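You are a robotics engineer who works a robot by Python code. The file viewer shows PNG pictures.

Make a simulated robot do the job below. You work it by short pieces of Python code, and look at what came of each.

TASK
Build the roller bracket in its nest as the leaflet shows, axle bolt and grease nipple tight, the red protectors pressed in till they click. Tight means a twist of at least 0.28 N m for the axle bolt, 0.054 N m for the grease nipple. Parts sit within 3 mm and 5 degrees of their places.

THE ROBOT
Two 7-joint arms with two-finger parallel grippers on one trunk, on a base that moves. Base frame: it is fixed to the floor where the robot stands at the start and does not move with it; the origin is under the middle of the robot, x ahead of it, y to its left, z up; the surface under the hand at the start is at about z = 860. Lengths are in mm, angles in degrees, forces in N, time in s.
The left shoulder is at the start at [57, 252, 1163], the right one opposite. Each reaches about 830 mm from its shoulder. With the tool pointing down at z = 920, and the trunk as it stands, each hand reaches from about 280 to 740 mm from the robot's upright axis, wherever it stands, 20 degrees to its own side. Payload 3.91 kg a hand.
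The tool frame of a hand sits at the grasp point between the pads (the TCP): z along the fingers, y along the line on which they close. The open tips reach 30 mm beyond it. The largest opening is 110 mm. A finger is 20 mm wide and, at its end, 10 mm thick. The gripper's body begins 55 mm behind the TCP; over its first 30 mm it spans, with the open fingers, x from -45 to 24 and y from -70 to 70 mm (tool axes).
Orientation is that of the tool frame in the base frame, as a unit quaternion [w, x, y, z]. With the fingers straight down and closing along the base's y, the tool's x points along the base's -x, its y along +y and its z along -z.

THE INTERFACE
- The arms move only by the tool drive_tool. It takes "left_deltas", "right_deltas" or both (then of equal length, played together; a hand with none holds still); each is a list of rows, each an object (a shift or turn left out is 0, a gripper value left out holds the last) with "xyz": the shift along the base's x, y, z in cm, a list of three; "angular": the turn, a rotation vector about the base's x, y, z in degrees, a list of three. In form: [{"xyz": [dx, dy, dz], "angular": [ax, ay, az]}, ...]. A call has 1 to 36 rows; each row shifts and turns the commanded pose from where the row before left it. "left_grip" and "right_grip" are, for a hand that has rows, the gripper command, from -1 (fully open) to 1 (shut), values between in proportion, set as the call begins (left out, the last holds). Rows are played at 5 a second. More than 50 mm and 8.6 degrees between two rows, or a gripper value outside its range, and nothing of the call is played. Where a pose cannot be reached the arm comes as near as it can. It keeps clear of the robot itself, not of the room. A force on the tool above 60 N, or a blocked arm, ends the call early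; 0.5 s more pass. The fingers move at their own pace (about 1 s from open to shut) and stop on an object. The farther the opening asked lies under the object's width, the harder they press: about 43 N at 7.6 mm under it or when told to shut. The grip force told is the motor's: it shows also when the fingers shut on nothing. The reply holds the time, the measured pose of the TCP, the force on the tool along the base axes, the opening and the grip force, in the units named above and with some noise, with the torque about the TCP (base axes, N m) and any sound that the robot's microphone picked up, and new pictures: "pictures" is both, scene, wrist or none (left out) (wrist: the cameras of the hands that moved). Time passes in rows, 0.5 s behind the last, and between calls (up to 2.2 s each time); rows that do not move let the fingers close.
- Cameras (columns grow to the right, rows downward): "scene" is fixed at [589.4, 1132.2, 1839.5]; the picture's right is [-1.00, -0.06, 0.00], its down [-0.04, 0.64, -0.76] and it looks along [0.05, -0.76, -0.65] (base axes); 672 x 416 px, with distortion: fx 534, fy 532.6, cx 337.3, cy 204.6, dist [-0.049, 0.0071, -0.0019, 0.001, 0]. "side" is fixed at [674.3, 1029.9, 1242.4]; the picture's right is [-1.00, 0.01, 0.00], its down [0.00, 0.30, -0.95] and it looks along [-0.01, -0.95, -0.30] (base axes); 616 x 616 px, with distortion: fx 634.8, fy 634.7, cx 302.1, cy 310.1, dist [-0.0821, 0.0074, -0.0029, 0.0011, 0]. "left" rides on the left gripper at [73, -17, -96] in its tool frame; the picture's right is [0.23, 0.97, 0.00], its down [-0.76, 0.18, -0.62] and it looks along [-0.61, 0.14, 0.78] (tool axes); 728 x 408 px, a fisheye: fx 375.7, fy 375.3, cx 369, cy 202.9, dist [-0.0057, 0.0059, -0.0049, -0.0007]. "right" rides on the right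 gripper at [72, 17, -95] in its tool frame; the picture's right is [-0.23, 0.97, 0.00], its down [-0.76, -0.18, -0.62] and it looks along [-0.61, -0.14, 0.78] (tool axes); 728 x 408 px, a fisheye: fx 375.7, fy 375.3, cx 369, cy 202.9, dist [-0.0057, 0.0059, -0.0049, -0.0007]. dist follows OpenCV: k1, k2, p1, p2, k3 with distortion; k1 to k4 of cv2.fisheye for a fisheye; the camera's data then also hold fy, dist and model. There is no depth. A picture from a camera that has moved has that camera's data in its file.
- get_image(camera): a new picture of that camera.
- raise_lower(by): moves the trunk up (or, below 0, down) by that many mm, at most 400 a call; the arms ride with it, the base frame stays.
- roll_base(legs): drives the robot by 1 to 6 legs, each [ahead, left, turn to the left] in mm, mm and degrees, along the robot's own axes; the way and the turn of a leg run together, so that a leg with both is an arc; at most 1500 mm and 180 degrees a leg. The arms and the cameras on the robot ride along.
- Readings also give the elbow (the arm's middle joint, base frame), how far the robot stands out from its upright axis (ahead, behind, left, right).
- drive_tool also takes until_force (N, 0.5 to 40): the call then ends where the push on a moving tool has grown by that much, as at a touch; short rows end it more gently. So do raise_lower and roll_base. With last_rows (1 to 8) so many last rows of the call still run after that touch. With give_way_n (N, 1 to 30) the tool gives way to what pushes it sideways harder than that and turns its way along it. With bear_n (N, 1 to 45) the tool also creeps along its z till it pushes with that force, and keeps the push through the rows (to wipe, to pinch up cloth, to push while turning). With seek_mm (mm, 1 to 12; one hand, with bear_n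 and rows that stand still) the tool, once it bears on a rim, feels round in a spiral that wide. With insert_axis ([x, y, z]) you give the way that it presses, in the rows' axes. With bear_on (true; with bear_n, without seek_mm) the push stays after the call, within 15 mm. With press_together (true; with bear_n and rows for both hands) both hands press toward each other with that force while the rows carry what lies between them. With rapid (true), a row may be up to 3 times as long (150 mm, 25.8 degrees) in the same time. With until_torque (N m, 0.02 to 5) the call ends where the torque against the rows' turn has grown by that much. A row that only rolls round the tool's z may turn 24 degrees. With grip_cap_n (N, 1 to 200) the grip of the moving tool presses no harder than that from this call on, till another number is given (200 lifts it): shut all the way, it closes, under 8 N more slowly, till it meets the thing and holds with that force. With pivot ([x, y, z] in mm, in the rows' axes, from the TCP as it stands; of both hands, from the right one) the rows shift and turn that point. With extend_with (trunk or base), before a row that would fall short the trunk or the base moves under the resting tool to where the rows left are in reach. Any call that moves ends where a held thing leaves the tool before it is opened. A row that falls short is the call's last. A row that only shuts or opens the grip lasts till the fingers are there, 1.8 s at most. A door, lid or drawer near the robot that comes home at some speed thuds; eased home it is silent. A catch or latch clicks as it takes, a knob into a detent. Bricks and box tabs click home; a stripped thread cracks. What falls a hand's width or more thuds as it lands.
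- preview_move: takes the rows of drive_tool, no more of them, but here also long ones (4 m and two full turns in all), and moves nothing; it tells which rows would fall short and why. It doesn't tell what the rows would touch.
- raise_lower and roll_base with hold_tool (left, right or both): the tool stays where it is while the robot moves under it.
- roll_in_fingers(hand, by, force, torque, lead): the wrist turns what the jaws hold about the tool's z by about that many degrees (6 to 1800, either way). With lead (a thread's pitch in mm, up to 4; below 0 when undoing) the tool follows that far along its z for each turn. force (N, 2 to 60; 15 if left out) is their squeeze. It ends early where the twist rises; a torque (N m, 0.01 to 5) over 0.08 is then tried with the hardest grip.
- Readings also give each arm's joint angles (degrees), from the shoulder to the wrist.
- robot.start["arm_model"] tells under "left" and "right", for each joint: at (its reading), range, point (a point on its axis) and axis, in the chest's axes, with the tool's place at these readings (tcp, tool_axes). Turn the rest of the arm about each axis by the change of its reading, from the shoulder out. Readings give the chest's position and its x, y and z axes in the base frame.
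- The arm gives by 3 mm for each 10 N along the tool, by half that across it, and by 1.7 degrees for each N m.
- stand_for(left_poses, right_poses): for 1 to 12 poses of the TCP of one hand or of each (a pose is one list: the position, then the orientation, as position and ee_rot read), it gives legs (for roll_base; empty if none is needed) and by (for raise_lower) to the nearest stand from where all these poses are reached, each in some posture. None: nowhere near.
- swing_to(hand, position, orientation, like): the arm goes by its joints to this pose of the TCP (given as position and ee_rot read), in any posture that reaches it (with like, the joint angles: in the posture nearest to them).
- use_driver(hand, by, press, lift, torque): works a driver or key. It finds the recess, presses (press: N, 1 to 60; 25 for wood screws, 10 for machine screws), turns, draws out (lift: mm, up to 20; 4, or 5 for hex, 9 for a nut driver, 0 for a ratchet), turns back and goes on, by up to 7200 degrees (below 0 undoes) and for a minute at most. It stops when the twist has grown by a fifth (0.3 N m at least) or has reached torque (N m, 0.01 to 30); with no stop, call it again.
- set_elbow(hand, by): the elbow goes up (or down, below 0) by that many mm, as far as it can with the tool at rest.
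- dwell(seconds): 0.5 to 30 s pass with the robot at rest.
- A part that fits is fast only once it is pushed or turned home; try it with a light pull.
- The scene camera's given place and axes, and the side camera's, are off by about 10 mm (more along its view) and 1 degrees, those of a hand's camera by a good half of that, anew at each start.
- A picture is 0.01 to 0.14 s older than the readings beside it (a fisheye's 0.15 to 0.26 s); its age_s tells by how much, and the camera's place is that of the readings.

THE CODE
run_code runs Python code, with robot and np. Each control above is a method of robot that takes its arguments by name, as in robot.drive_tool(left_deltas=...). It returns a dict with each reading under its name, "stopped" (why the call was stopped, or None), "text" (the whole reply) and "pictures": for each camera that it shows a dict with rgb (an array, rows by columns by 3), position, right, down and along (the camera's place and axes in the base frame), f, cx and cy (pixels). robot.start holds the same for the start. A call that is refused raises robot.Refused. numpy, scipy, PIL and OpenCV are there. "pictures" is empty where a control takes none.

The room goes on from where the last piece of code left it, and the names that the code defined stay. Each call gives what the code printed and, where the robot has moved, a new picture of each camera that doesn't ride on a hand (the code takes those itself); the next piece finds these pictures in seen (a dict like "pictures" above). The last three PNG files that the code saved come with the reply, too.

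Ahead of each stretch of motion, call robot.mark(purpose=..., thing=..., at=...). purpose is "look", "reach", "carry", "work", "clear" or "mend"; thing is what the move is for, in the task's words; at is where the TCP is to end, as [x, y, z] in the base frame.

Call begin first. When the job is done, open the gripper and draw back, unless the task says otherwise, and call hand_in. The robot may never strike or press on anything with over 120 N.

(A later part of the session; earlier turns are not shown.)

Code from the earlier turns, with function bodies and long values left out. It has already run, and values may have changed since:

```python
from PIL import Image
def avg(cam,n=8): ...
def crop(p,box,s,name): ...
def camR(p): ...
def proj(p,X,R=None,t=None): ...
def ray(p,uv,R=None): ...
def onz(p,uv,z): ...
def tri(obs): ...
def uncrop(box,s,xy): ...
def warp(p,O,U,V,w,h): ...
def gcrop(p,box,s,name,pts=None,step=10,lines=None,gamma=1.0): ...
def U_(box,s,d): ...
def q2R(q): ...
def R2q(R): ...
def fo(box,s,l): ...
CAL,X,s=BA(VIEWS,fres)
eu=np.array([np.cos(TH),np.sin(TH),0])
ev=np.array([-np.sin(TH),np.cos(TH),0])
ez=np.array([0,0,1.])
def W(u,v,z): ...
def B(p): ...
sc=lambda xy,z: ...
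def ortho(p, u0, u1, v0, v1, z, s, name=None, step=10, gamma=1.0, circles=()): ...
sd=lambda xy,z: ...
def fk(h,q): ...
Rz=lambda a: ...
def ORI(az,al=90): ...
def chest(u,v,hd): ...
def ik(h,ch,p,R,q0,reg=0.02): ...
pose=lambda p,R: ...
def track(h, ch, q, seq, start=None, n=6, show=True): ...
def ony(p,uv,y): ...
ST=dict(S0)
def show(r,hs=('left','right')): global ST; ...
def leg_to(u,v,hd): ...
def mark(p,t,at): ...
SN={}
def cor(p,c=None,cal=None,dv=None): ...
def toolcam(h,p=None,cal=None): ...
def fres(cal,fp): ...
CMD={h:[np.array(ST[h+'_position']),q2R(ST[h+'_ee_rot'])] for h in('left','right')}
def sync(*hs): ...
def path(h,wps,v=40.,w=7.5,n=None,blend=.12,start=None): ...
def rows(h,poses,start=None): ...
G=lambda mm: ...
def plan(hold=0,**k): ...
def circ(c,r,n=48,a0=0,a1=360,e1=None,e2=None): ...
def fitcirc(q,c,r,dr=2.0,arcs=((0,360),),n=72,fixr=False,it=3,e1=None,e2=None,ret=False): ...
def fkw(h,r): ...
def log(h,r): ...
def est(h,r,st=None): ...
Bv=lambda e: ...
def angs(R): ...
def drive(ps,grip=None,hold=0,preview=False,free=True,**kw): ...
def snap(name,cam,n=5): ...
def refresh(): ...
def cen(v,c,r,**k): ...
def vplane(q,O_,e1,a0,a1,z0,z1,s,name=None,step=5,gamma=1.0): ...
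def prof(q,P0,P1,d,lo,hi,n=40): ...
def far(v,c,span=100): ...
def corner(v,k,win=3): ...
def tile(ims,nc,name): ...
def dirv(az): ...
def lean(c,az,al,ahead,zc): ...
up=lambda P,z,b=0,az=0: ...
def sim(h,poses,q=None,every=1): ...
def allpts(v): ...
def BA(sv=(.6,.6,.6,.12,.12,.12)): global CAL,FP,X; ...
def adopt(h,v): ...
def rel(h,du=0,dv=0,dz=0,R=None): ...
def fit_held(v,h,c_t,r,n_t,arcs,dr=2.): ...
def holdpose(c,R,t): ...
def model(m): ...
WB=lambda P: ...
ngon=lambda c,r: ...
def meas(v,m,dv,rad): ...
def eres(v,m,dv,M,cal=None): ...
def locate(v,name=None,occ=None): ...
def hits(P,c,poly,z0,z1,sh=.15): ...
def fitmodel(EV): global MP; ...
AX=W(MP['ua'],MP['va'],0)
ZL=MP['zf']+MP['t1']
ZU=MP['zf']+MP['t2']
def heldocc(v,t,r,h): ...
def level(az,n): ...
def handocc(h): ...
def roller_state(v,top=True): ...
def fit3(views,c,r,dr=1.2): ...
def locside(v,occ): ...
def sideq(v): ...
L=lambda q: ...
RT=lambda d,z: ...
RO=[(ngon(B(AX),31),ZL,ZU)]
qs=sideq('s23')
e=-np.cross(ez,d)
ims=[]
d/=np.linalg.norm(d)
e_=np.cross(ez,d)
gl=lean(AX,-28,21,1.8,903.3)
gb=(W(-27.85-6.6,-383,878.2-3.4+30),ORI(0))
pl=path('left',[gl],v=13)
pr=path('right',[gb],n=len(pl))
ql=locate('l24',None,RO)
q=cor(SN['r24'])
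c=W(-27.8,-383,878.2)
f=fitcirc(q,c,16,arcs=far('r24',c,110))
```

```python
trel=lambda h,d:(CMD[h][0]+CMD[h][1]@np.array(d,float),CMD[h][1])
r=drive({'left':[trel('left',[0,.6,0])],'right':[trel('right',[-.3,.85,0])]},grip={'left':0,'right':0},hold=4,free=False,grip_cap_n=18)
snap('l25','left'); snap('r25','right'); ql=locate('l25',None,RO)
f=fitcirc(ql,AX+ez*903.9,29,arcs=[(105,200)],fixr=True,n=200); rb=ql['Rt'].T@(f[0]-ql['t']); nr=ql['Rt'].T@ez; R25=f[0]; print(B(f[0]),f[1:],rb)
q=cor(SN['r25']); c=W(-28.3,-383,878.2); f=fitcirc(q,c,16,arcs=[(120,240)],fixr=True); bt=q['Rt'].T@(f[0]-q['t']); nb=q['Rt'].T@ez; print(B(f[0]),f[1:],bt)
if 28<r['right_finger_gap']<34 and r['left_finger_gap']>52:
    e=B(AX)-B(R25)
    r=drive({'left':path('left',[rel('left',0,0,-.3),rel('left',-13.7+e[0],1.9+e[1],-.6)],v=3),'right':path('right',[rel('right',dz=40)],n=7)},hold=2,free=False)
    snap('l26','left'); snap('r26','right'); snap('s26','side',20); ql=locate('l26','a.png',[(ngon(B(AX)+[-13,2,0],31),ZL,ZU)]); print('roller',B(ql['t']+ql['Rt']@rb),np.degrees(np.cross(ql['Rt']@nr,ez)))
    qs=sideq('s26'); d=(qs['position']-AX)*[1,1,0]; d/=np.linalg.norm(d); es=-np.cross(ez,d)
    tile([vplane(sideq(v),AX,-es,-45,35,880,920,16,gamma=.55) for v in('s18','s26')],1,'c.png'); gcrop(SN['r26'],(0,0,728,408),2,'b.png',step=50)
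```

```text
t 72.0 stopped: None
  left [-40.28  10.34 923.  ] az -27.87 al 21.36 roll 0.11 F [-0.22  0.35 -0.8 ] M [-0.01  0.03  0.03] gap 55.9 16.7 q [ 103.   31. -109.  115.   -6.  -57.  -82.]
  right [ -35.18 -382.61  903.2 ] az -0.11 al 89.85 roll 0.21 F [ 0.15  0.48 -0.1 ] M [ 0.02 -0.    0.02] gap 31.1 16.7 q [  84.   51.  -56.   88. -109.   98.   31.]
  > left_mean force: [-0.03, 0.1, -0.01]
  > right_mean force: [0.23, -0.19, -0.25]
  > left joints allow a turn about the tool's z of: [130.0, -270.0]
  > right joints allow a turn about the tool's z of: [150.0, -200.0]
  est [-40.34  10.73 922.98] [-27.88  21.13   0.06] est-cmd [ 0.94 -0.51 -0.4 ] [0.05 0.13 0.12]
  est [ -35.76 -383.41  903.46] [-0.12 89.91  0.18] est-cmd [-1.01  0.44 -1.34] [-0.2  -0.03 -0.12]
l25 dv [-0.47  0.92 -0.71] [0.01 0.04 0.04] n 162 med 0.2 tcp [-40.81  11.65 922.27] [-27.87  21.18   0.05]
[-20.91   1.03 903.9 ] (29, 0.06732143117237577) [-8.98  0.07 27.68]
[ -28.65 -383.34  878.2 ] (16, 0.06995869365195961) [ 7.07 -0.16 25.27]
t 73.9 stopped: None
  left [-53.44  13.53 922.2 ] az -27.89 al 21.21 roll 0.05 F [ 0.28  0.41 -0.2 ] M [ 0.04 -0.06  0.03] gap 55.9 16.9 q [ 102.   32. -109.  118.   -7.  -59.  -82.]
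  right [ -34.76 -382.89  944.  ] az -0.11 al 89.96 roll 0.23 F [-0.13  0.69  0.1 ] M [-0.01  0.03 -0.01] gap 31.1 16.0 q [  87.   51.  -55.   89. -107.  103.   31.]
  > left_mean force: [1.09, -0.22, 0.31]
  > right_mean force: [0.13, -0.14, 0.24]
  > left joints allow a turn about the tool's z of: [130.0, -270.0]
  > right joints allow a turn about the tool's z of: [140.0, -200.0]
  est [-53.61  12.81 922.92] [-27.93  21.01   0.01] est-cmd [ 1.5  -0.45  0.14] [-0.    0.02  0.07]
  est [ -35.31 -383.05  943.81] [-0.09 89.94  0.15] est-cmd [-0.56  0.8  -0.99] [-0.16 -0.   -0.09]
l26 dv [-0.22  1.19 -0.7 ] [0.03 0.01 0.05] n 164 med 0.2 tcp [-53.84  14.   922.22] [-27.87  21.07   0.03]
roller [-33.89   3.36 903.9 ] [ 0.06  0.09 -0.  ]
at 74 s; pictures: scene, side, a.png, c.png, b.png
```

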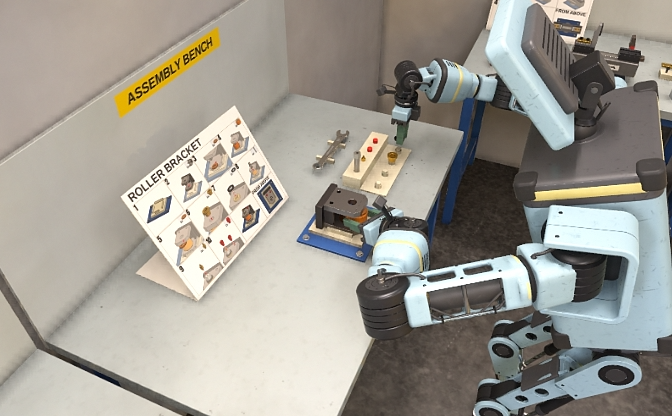

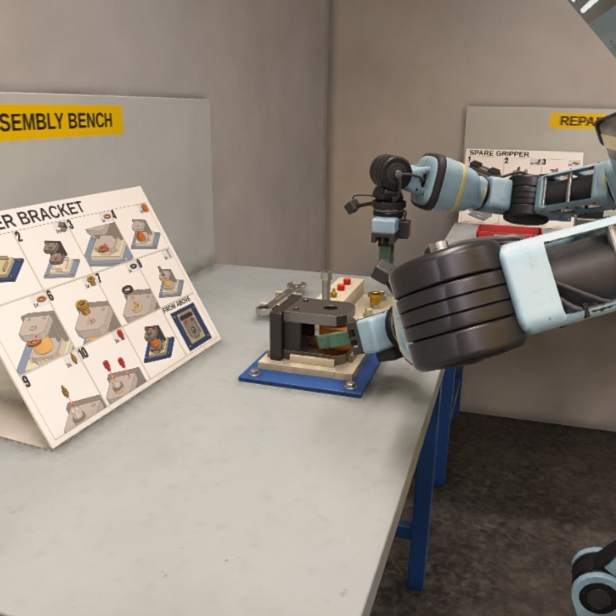

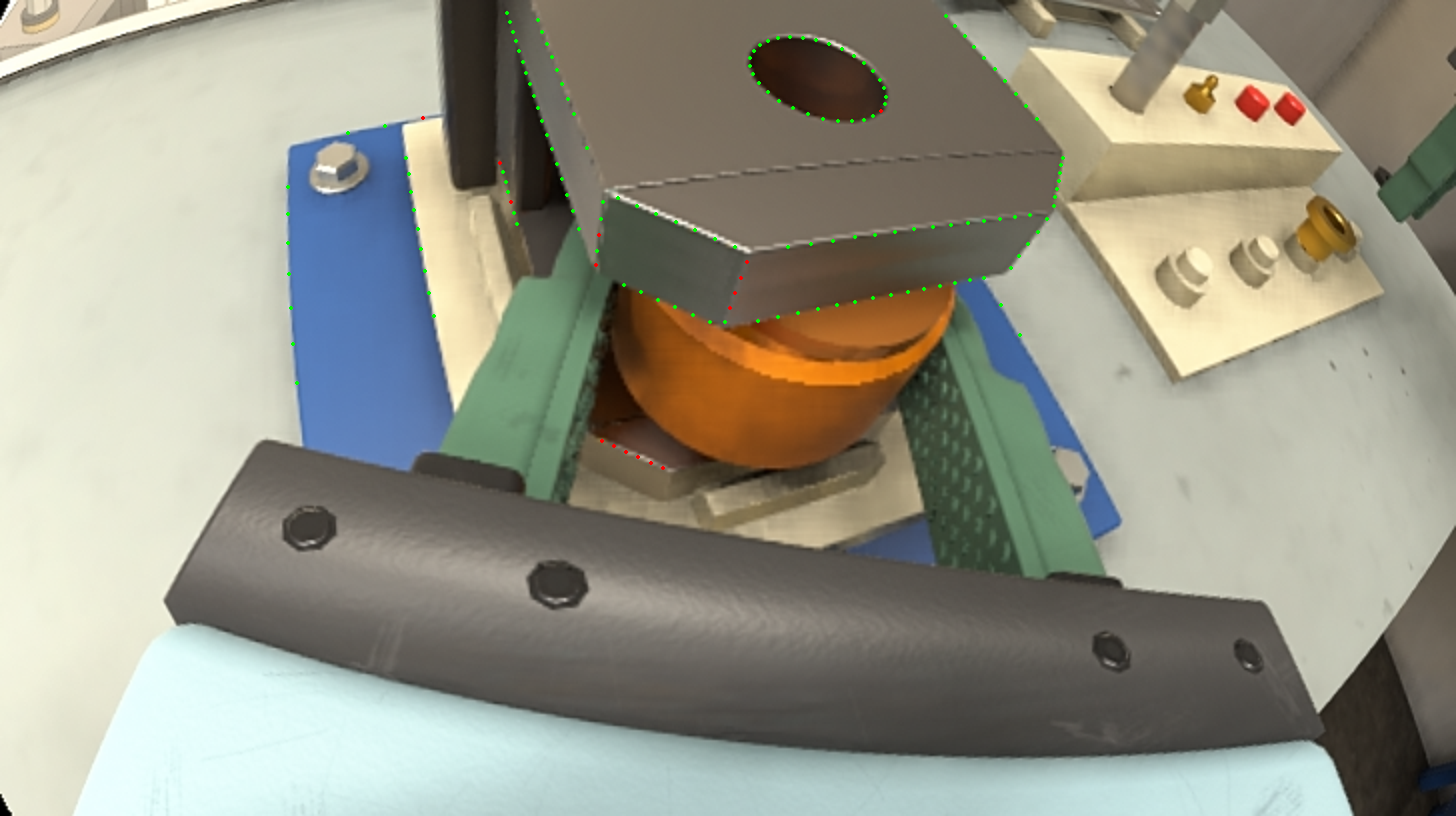

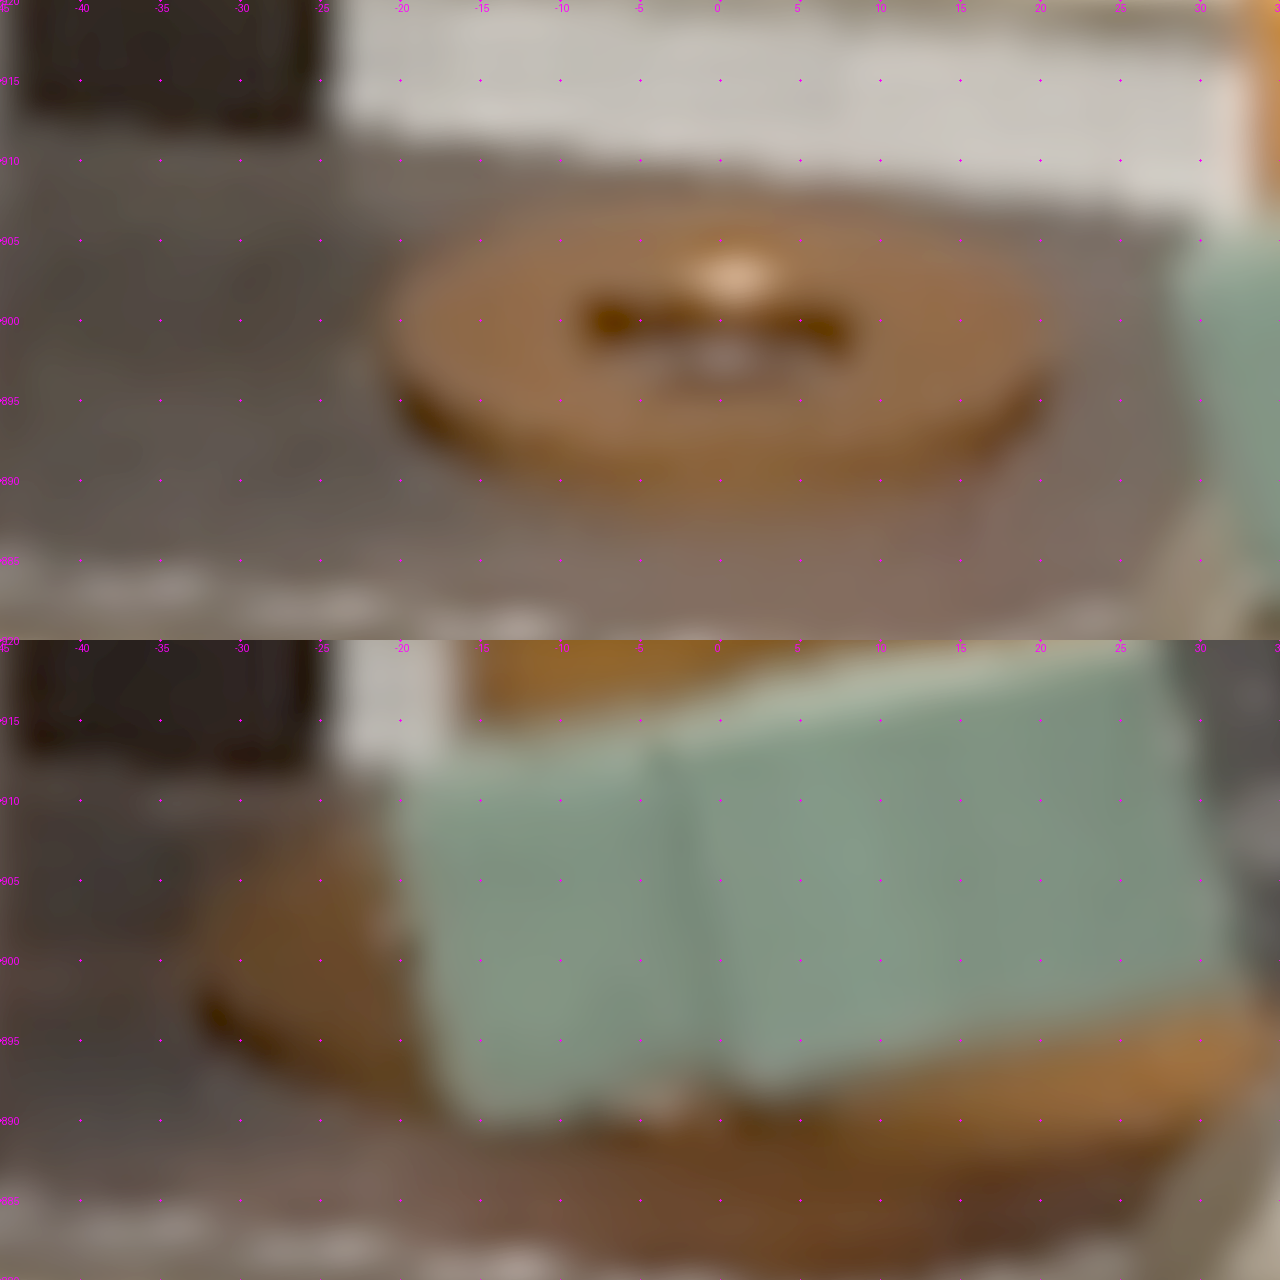

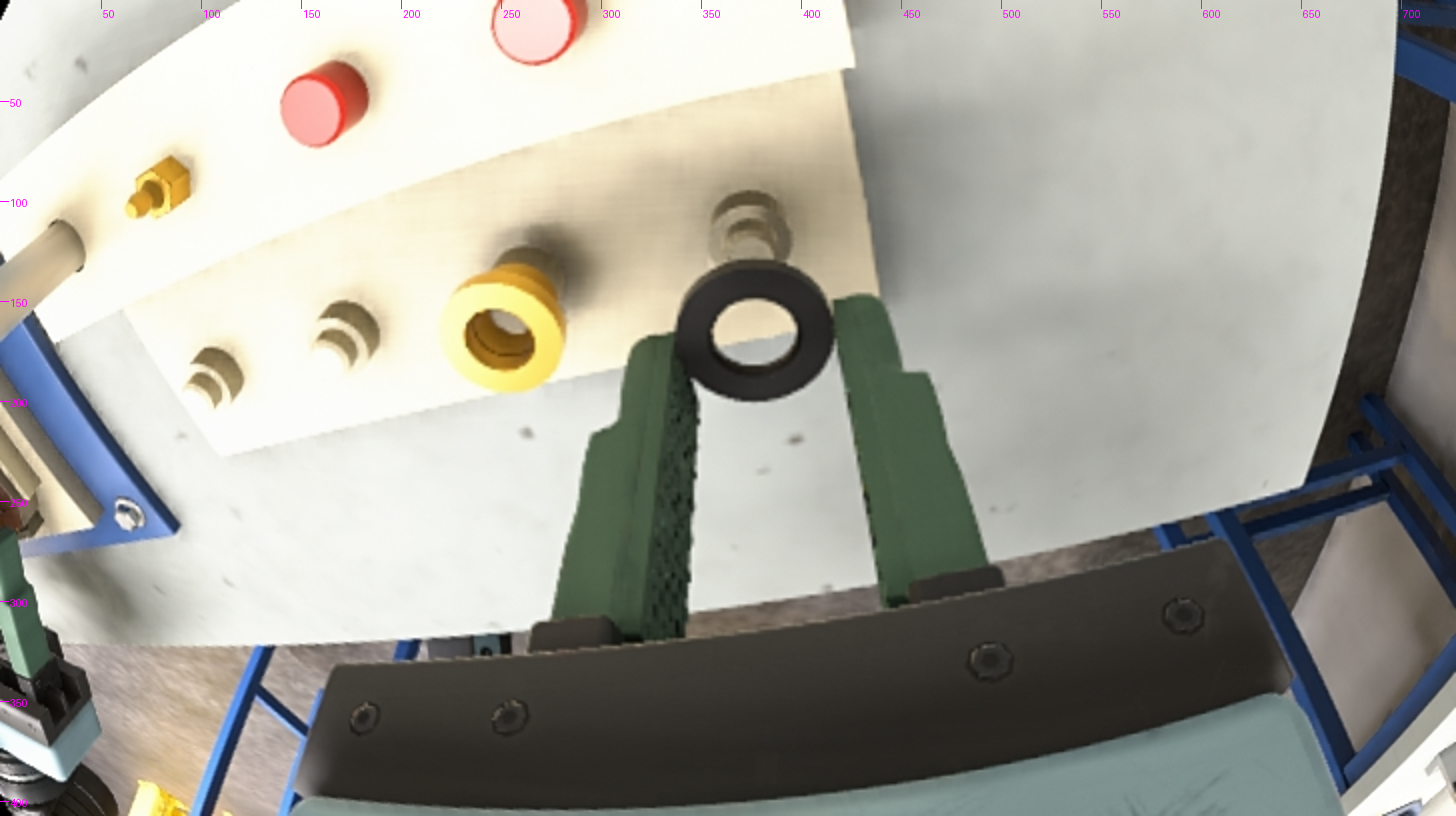

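```python
r=drive({'left':path('left',[rel('left',-15,1.8,0),rel('left',-15.5,1.9,-1.4)],v=4)+[rel('left',-15.5,1.9,-1.4)]+path('left',[rel('left',-29,3.8,-1.4)],v=4,start=rel('left',-15.5,1.9,-1.4))},hold=2,free=False)
snap('l27','left'); snap('s27','side',20); ql=locate('l27','a.png',[(ngon(B(AX)+[-42,6,0],31),ZL,ZU)]); print('roller',B(ql['t']+ql['Rt']@rb),np.degrees(np.cross(ql['Rt']@nr,ez)))
tile([vplane(sideq(v),AX,-es,-45,35,880,920,16,gamma=.55) for v in('s18','s27')],1,'c.png')
```

```text
t 77.0 stopped: None
  left [-81.62  16.73 920.  ] az -28.03 al 21.37 roll -0.30 F [-0.05  1.99  0.6 ] M [0.04 0.07 0.04] gap 55.9 16.6 q [ 101.   33. -110.  123.   -8.  -63.  -83.]
  > left_mean force: [-0.09, -0.3, 0.11]
  > right_mean force: [-0.22, -0.39, -0.17]
  > left joints allow a turn about the tool's z of: [130.0, -270.0]
  est [-82.47  15.88 920.93] [-28.05  21.33  -0.26] est-cmd [ 1.64 -1.18 -0.45] [ 0.42  0.04 -0.05]
l27 dv [-0.07  1.33 -0.59] [0.02 0.02 0.05] n 121 med 0.22 tcp [-82.55  17.2  920.35] [-27.98  21.34  -0.26]
roller [-62.66   6.65 901.91] [-0.33  0.12  0.  ]
at 77 s; pictures: scene, side, a.png, c.png
```

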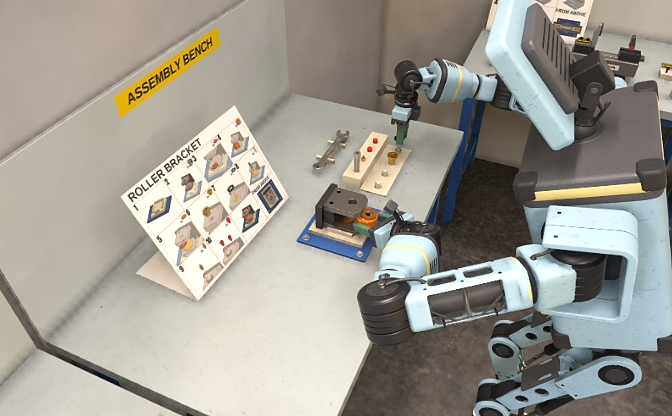

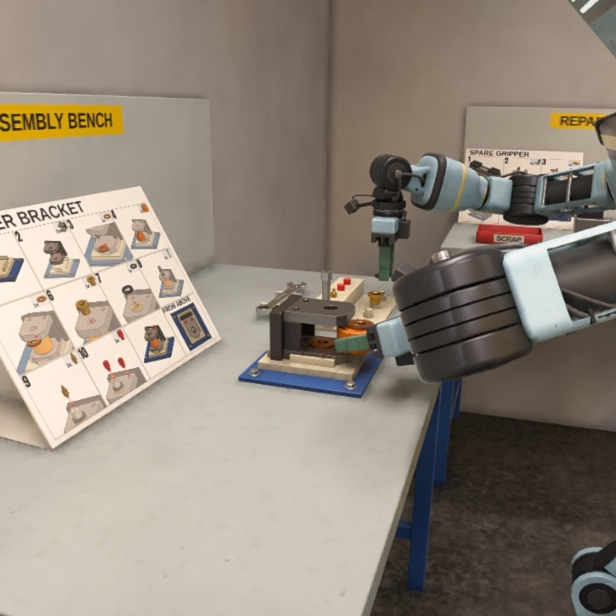

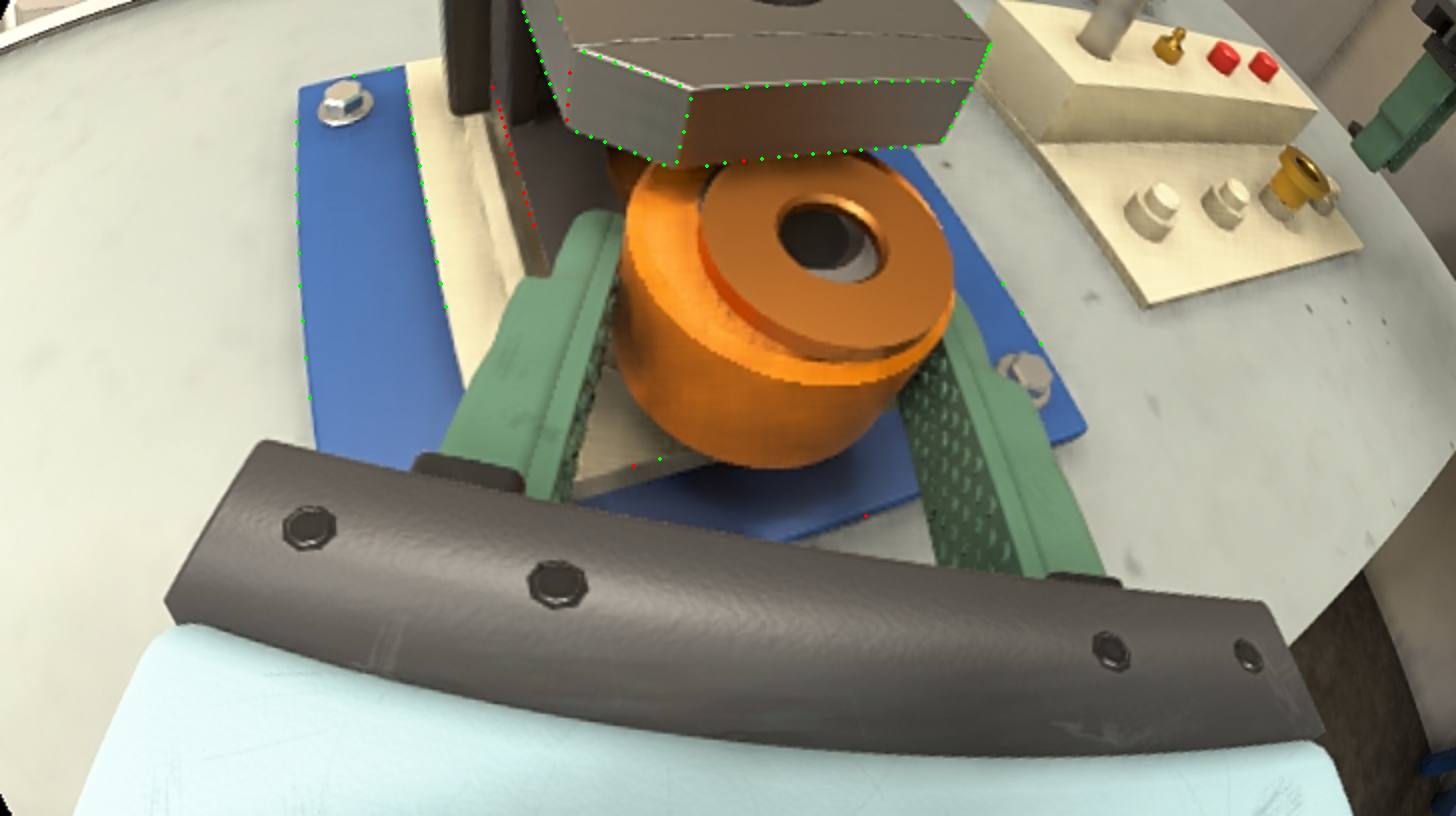

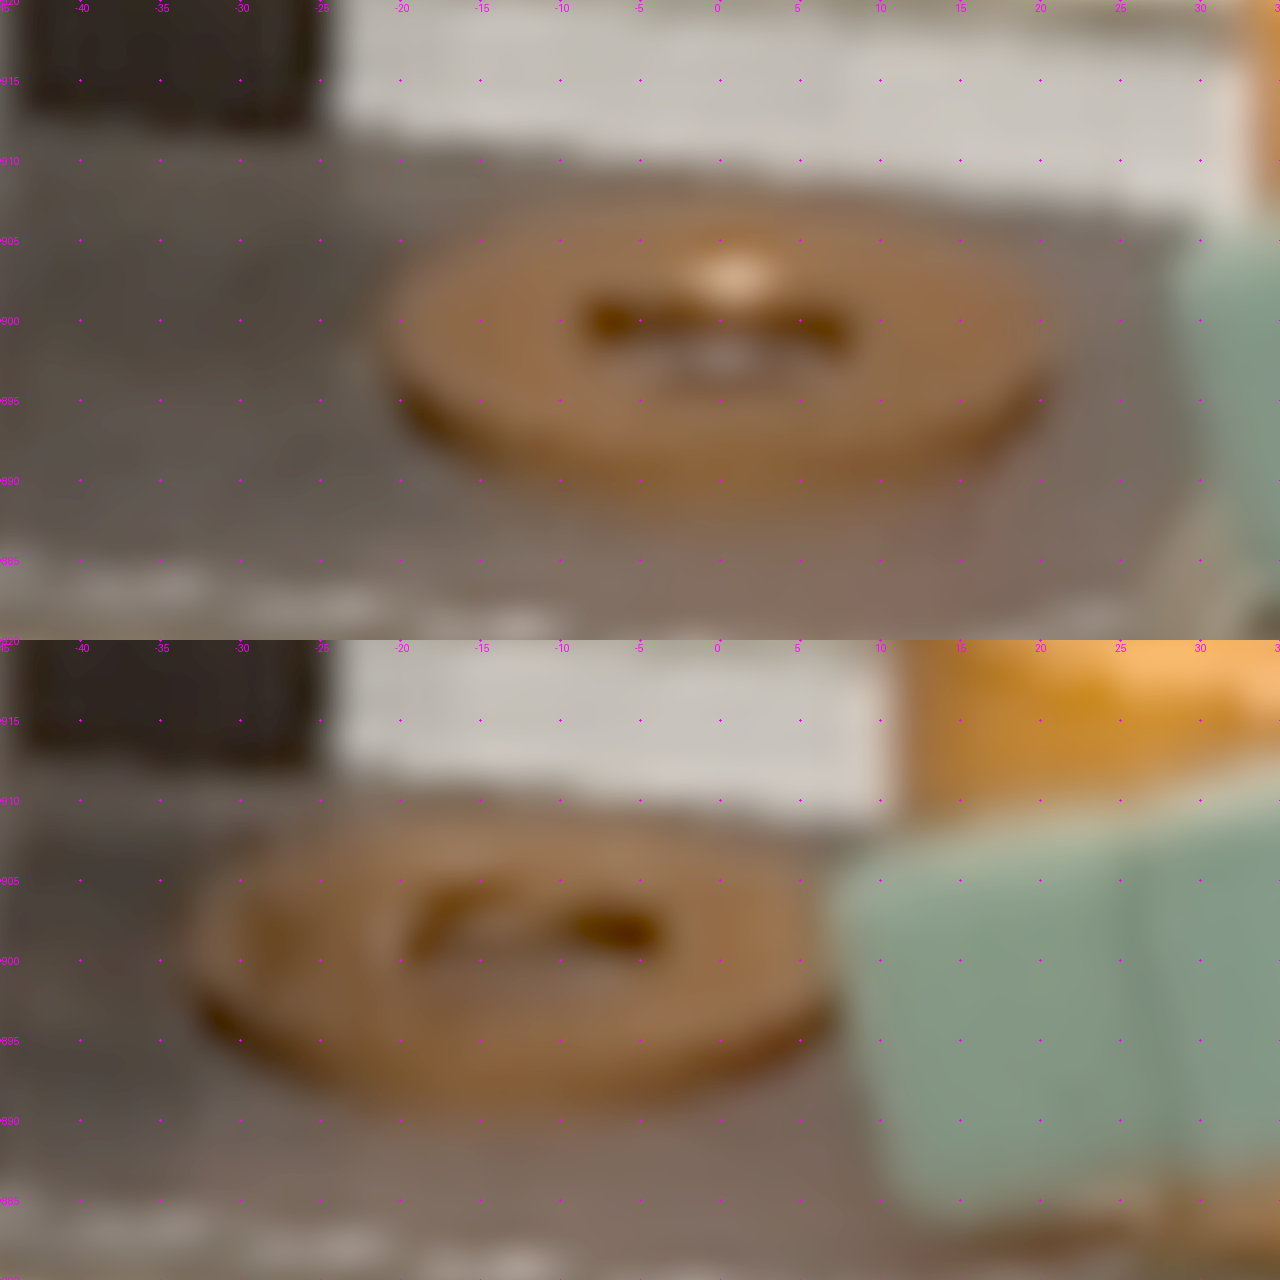

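```python
print(r['text'])
gcrop(SN['s27'],(300,300,400,380),14,'b.png',gamma=.6)
# height of the lower cheek from its hole and from the first washer, both seen from two sides
print('hole',fit3([(cor(SN['r10']),[(130,320)]),(cor(SN['r8']),[(0,360)]),(cor(SN['r9c']),[(0,360)])],AX+ez*ZL,6.3))
for v,arcs in(('r13',[(140,300)]),('l17',[(60,200)]),('l18',[(60,200)])):
    for z in(899.1,900.1): f=fitcirc(cor(SN[v]),AX+ez*z,9.4,arcs=arcs,fixr=True,dr=1.5); print(v,z,B(f[0]),f[2])
for v in('r17','r18'):
    f=fitcirc(cor(SN[v]),AX+ez*899.1,21,arcs=[(-75,-25)],fixr=True,dr=1.5,n=300,ret=True); print(v,np.median(np.linalg.norm((f[3]-AX)[:,:2],axis=1)))
for v in('r11','r12','r13'):
    print(v,prof(cor(SN[v]),AX-31*eu-27.9*ev,AX-22*eu-37.6*ev,ez,875,903),prof(cor(SN[v]),AX-31*eu-27.9*ev,AX-22*eu-37.6*ev,ez,937,962))
W1=AX+13.3*eu-1.8*ev
dg=lean(W1,42,20,-8,899.8); adopt('left','l27'); CMD['right']=list(est('right',ST))
pl=path('left',[rel('left',-28,10,1),rel('left',-45,115,2.5)],v=16)
pr=path('right',[(W(-75,-250,960),ORI(30,50)),(W(-95,-100,925),ORI(42,22)),up(dg,1.8,48,42)],v=32,w=6.5)
drive({'left':pl,'right':pr+[up(dg,1.8),dg,(dg[0]-13.3*eu+1.8*ev,dg[1])]},preview=True); print(len(pl),len(pr)); sim('right',pr)
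```

```text
time_s: 77.0
left_position: [565.3, 133.6, 920.0]
left_ee_rot: [0.223, 0.757, -0.331, 0.518]
left_wrist_force: [0.6, 1.9, 0.6]
left_mean force: [-0.09, -0.3, 0.11]
left_moment: [0.06, 0.05, 0.04]
left_finger_gap: 55.9
left_finger_force: 16.6
left_joint angles: [101.0, 33.1, -110.0, 122.9, -8.5, -63.3, -82.7]
left_elbow: [536.9, 545.0, 1084.0]
right_position: [479.7, -259.6, 943.9]
right_ee_rot: [0.002, 0.986, -0.166, 0.001]
right_wrist_force: [0.4, 0.2, -0.4]
right_mean force: [-0.22, -0.39, -0.17]
right_moment: [0.03, 0.01, -0.02]
right_finger_gap: 31.1
right_finger_force: 16.9
right_joint angles: [87.3, 51.1, -55.0, 89.0, -107.3, 102.7, 31.3]
right_elbow: [178.0, -291.7, 1077.0]
left joints allow a turn about the tool's z of: [130.0, -270.0]
trunk travel left (down, up): [-424.0, 90.0]
robot x, y, heading: [84.1, 260.7, -18.6]
stands out: [643.0, 280.0, 481.0, 574.0]
chest position: [119.3, 248.2, 1171.3]
chest axes: [[0.8645, -0.2918, -0.4092], [0.3198, 0.9475, 0.0], [0.3877, -0.1309, 0.9124]]
hole (array([-20.97,   0.83, 895.3 ]), np.float64(6.316046516344735), np.float64(0.22252879924661828))
r13 899.1 [-20.6    1.31 899.1 ] 0.1186317694538852
r13 900.1 [-21.19   0.63 900.1 ] 0.1166682880087464
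l17 899.1 [-20.01   0.72 899.1 ] 0.23907341272619664
l17 900.1 [-21.02   1.22 900.1 ] 0.26022720158531687
l18 899.1 [-20.81   0.67 899.1 ] 0.2744012855397502
l18 900.1 [-19.75   1.31 900.1 ] 0.40583746418082267
r17 20.823706665800614
r18 21.132019081966423
r11 [(894.4, 18.4), (896.8, 30.8), (899.3, 8.4)] [(942.1, 111.2), (956.9, 66.5), (957.95, 319.8), (958.95, 101.9)]
r12 [(879.95, 9.5), (894.3, 19.4), (896.85, 30.2)] [(942.0, 105.7), (956.8, 58.8), (957.9, 303.7), (958.95, 80.6)]
r13 [(879.25, 28.4), (893.95, 11.6), (896.35, 44.5), (901.3, 7.5)] [(941.9, 64.2), (957.55, 335.6), (958.4, 254.9)]
19 rows: every row is in reach
11 16
[ -37. -376.  945.] [  86.   52.  -55.   92. -107.  101.   31.] 0.0 [-312. -517. 1074.]
[ -41. -362.  946.] [  85.   53.  -54.   97. -108.   98.   32.] 0.0 [-320. -523. 1072.]
[ -46. -345.  948.] [  83.   55.  -53.  103. -109.   93.   32.] 0.0 [-330. -530. 1069.]
[ -52. -328.  950.] [  81.   56.  -52.  108. -111.   88.   31.] 0.0 [-339. -535. 1067.]
[ -57. -311.  953.] [  79.   58.  -52.  113. -113.   84.   31.] 0.0 [-347. -539. 1064.]
[ -62. -294.  955.] [  77.   59.  -51.  117. -116.   79.   31.] 0.0 [-354. -543. 1061.]
[ -67. -277.  957.] [  75.   59.  -51.  121. -119.   74.   30.] 0.0 [-361. -546. 1058.]
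[ -72. -257.  957.] [  73.   60.  -51.  124. -123.   69.   30.] 0.0 [-365. -546. 1052.]
[ -76. -233.  954.] [  70.   59.  -51.  126. -128.   64.   30.] 0.0 [-368. -543. 1042.]
[ -81. -206.  950.] [  66.   57.  -52.  128. -135.   59.   32.] 0.0 [-370. -537. 1027.]
[ -85. -176.  943.] [  63.   54.  -52.  129. -143.   54.   34.] 0.0 [-370. -525. 1006.]
[ -88. -146.  936.] [  59.   50.  -52.  129. -150.   49.   34.] 0.0 [-372. -510.  982.]
[ -88. -117.  930.] [  56.   45.  -53.  127. -157.   44.   34.] 0.0 [-373. -492.  959.]
[-84. -87. 925.] [  52.   39.  -51.  124. -161.   42.   30.] 0.0 [-375. -462.  930.]
[-74. -65. 922.] [  49.   32.  -47.  121. -161.   43.   24.] 0.0 [-376. -429.  906.]
[-68. -55. 921.] [  49.   29.  -46.  119. -161.   44.   21.] 0.0 [-375. -412.  897.]
at 77 s; pictures: scene, side, b.png
```

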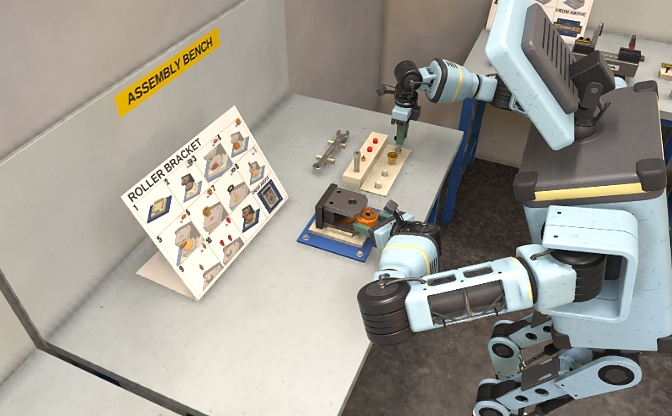

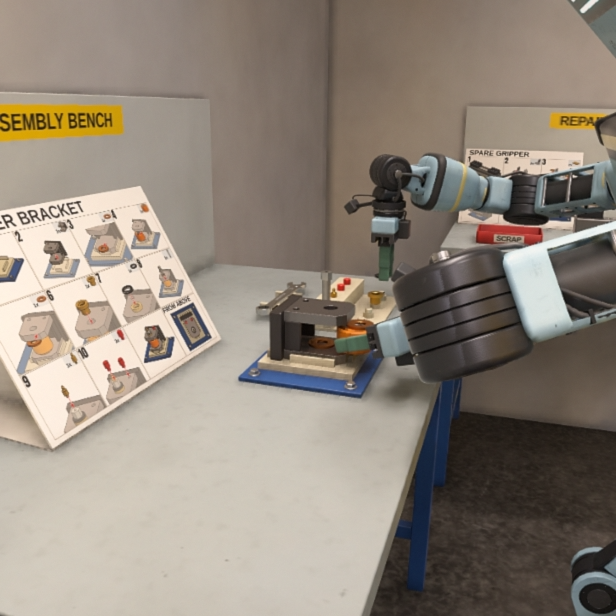

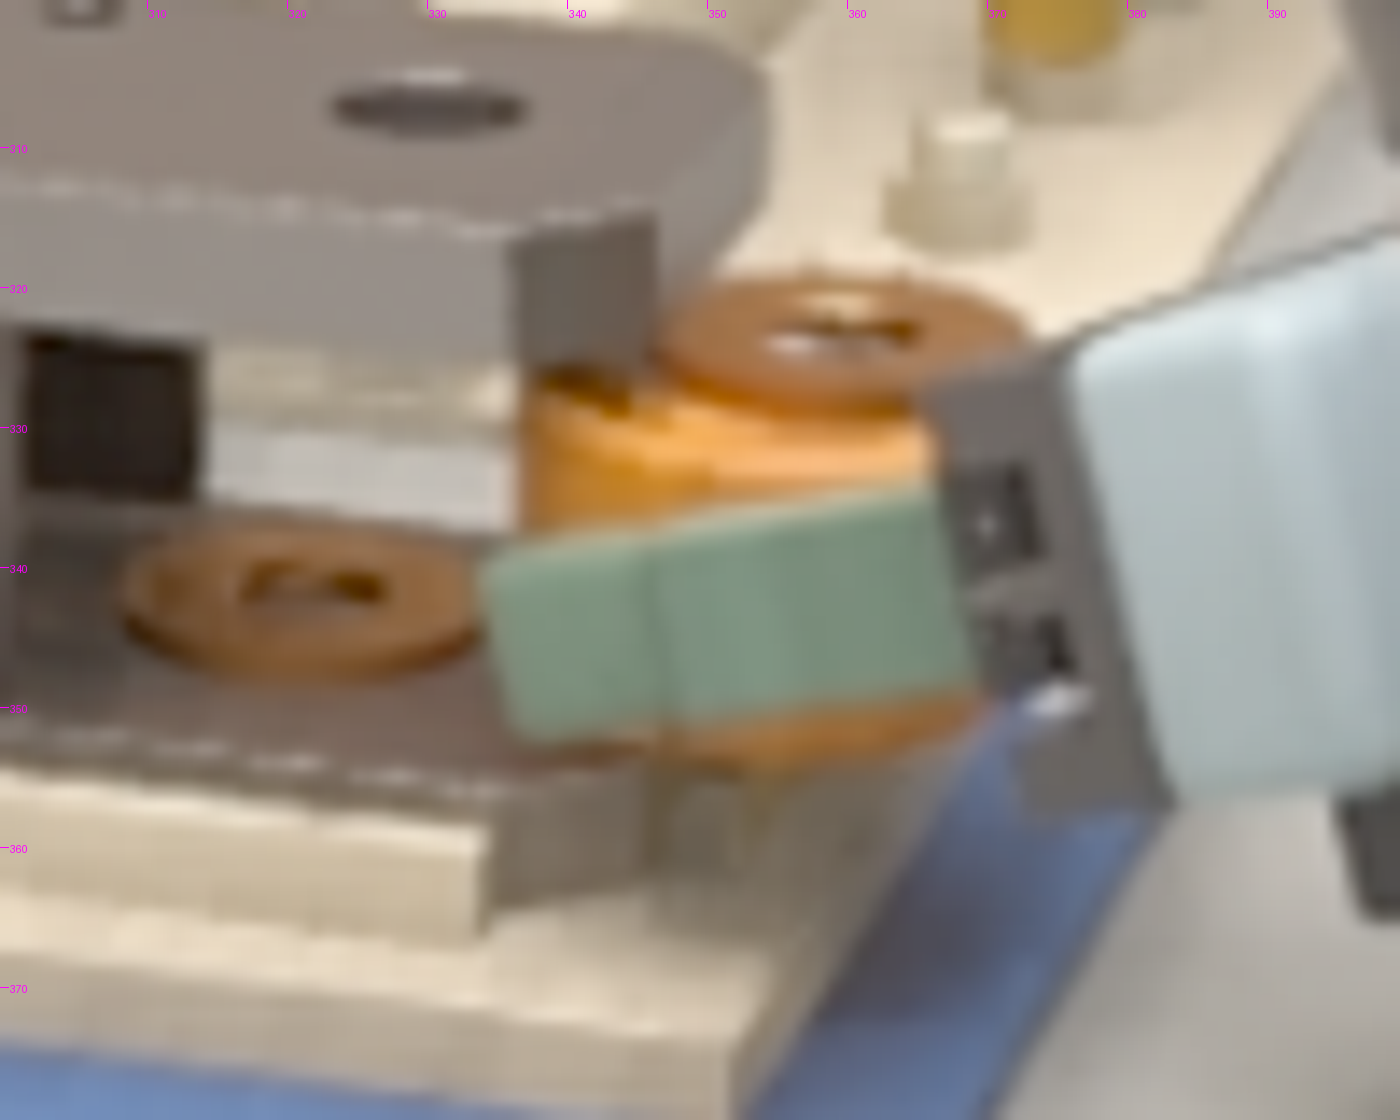

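```python
print(len(pl),len(pr), B(pl[-1][0]), B(pr[-1][0]), B(dg[0]), W1, AX)
```

```text
11 16 [-127.55  132.2   922.85] [-67.75 -54.7  921.26] [-32.08 -22.58 919.46] [629.5   93.11   0.  ] [617.51  99.14   0.  ]
at 77 s; pictures: none, as the robot has not moved
```

```python
mark('mend','lower copper washer',dg[0])
r=drive({'left':pl,'right':pr},hold=3)
snap('r40','right'); snap('l40','left'); snap('s40','side')
Image.fromarray(SN['r40']['rgb']).resize((1456,816),Image.BICUBIC).save('a.png')
Image.fromarray(SN['l40']['rgb']).resize((1456,816),Image.BICUBIC).save('b.png')
```

```text
t 80.9 stopped: None
  left [-128.04  131.57  923.7 ] az -27.88 al 21.38 roll -0.33 F [ 0.2  -0.57 -1.1 ] M [0.05 0.06 0.  ] gap 55.9 16.4 q [ 103.   57. -117.  136.  -19.  -55.  -81.]
  right [-66.22 -53.8  920.8 ] az 42.04 al 20.29 roll 0.02 F [-0.1  0.6 -1.4] M [ 0.02 -0.    0.03] gap 31.1 16.2 q [  52.   31.  -50.  119. -163.   43.   26.]
  > left_mean force: [0.01, -0.37, -0.92]
  > right_mean force: [0.01, -0.22, 0.18]
  > left joints allow a turn about the tool's z of: [110.0, -360.0]
  > right joints allow a turn about the tool's z of: [130.0, -200.0]
  est [-127.78  131.66  923.46] [-27.92  21.33  -0.25] est-cmd [-0.23 -0.54  0.61] [-0.01 -0.    0.06]
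  est [-67.66 -54.2  922.  ] [42.12 20.07  0.09] est-cmd [0.09 0.5  0.74] [-0.11  0.03  0.12]
at 81 s; pictures: scene, side, a.png, b.png
```

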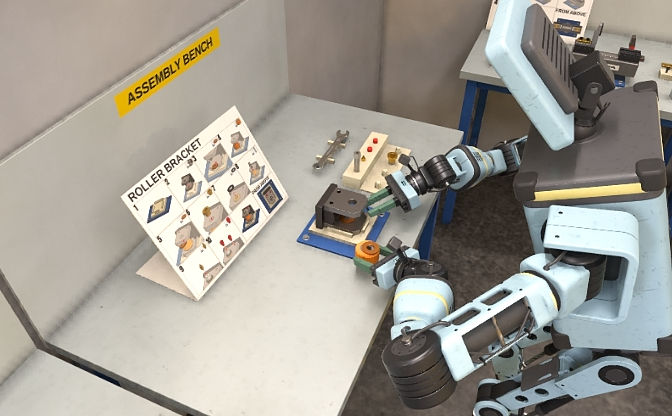

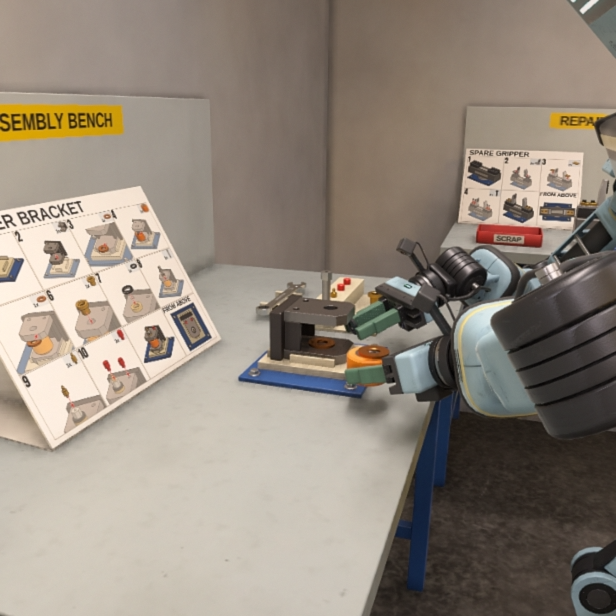

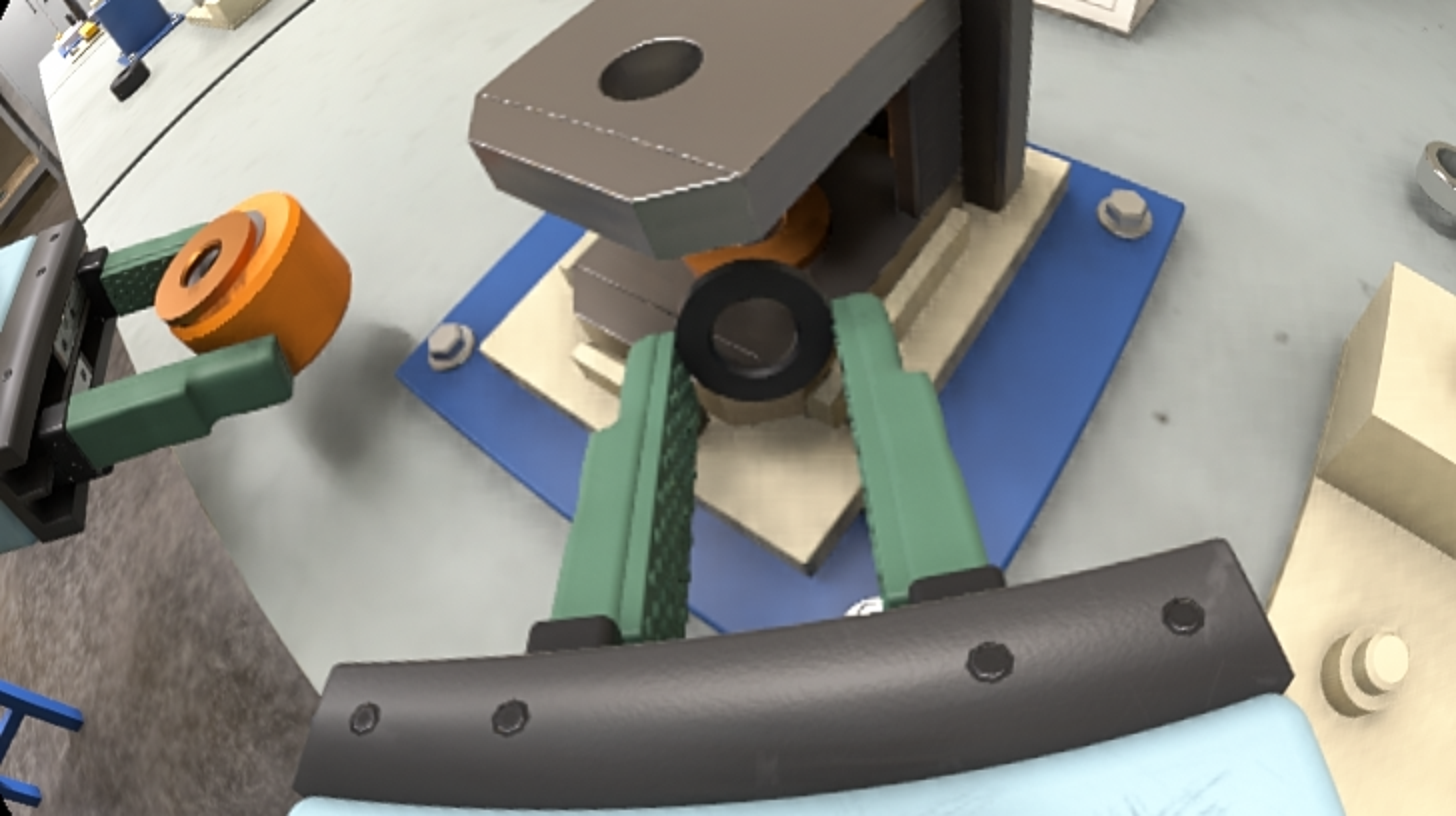

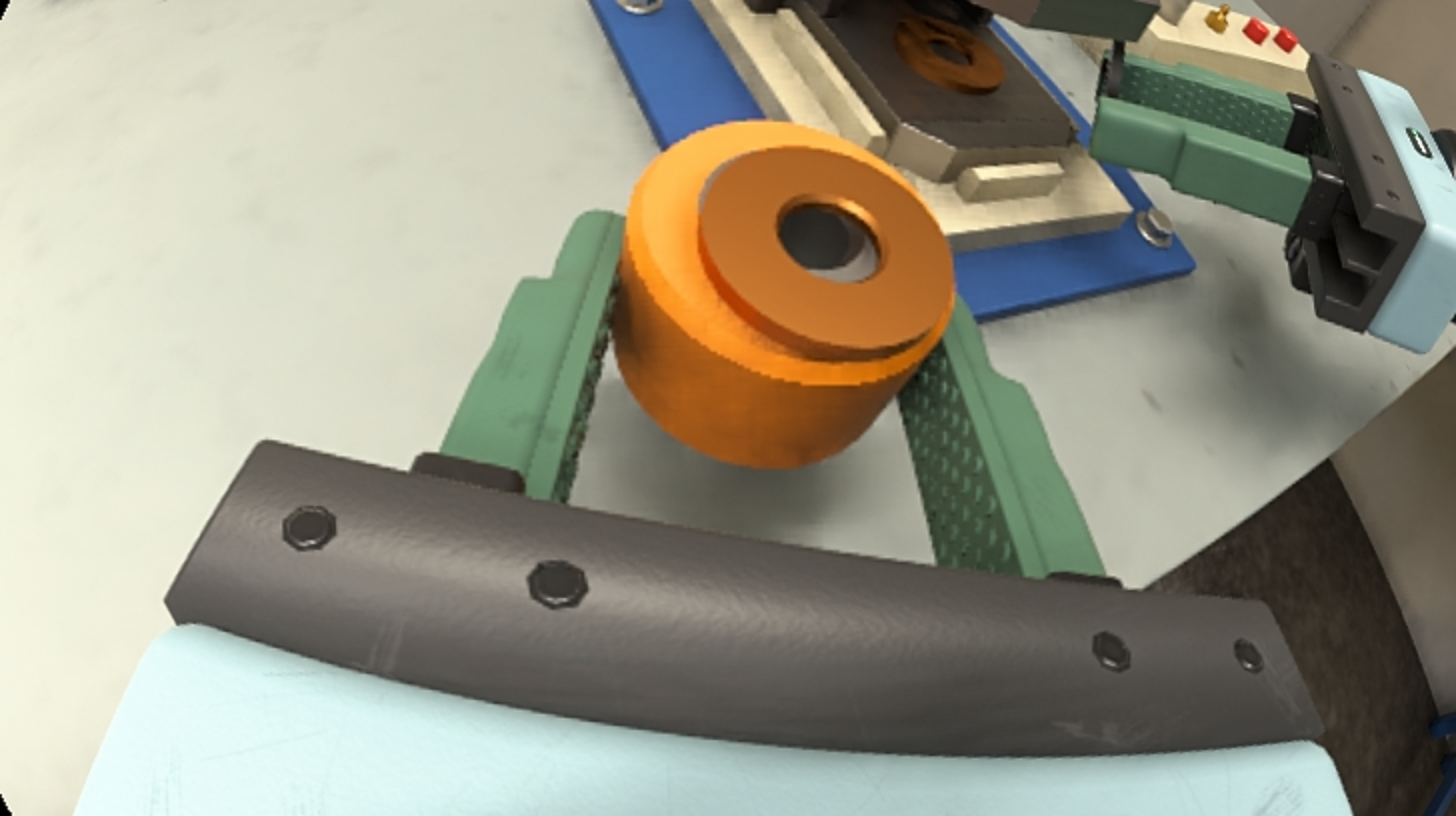

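```python
qr=cor(SN['r40']); cb=B(qr['t']+qr['Rt']@bt)
wocc=[(ngon(B(W1),22.5),895,900)]
q1=locate('r40','a.png',occ=[(ngon(cb,18),cb[2]-18,cb[2]+18)]+wocc)
ql=cor(SN['l40']); cr=B(ql['t']+ql['Rt']@rb)
q2=locate('l40','b.png',occ=[(ngon(cr,32),cr[2]-4,cr[2]+39)]+wocc+handocc('right'))
cw=B(W1)
i1=ortho(q1,-45,30,-35,35,899.4,10,gamma=.6,circles=[(cw[0],cw[1],21),(cw[0],cw[1],9.5)])
i2=ortho(q2,-45,30,-35,35,899.4,10,gamma=.6,circles=[(cw[0],cw[1],21),(cw[0],cw[1],9.5)])
im=Image.new('RGB',(1400,750)); im.paste(i1,(0,0)); im.paste(i2,(700,0)); im.save('c.png')
```

```text
r40 dv [-0.19 -0.88 -0.21] [ 0.    0.04 -0.  ] n 205 med 0.27 tcp [-67.85 -55.08 921.79] [42.16 20.1   0.05]
l40 dv [-0.62  0.39 -0.36] [-0.03  0.02 -0.02] n 110 med 0.24 tcp [-128.4   132.05  923.1 ] [-28.    21.33  -0.28]
at 81 s; pictures: a.png, b.png, c.png
```

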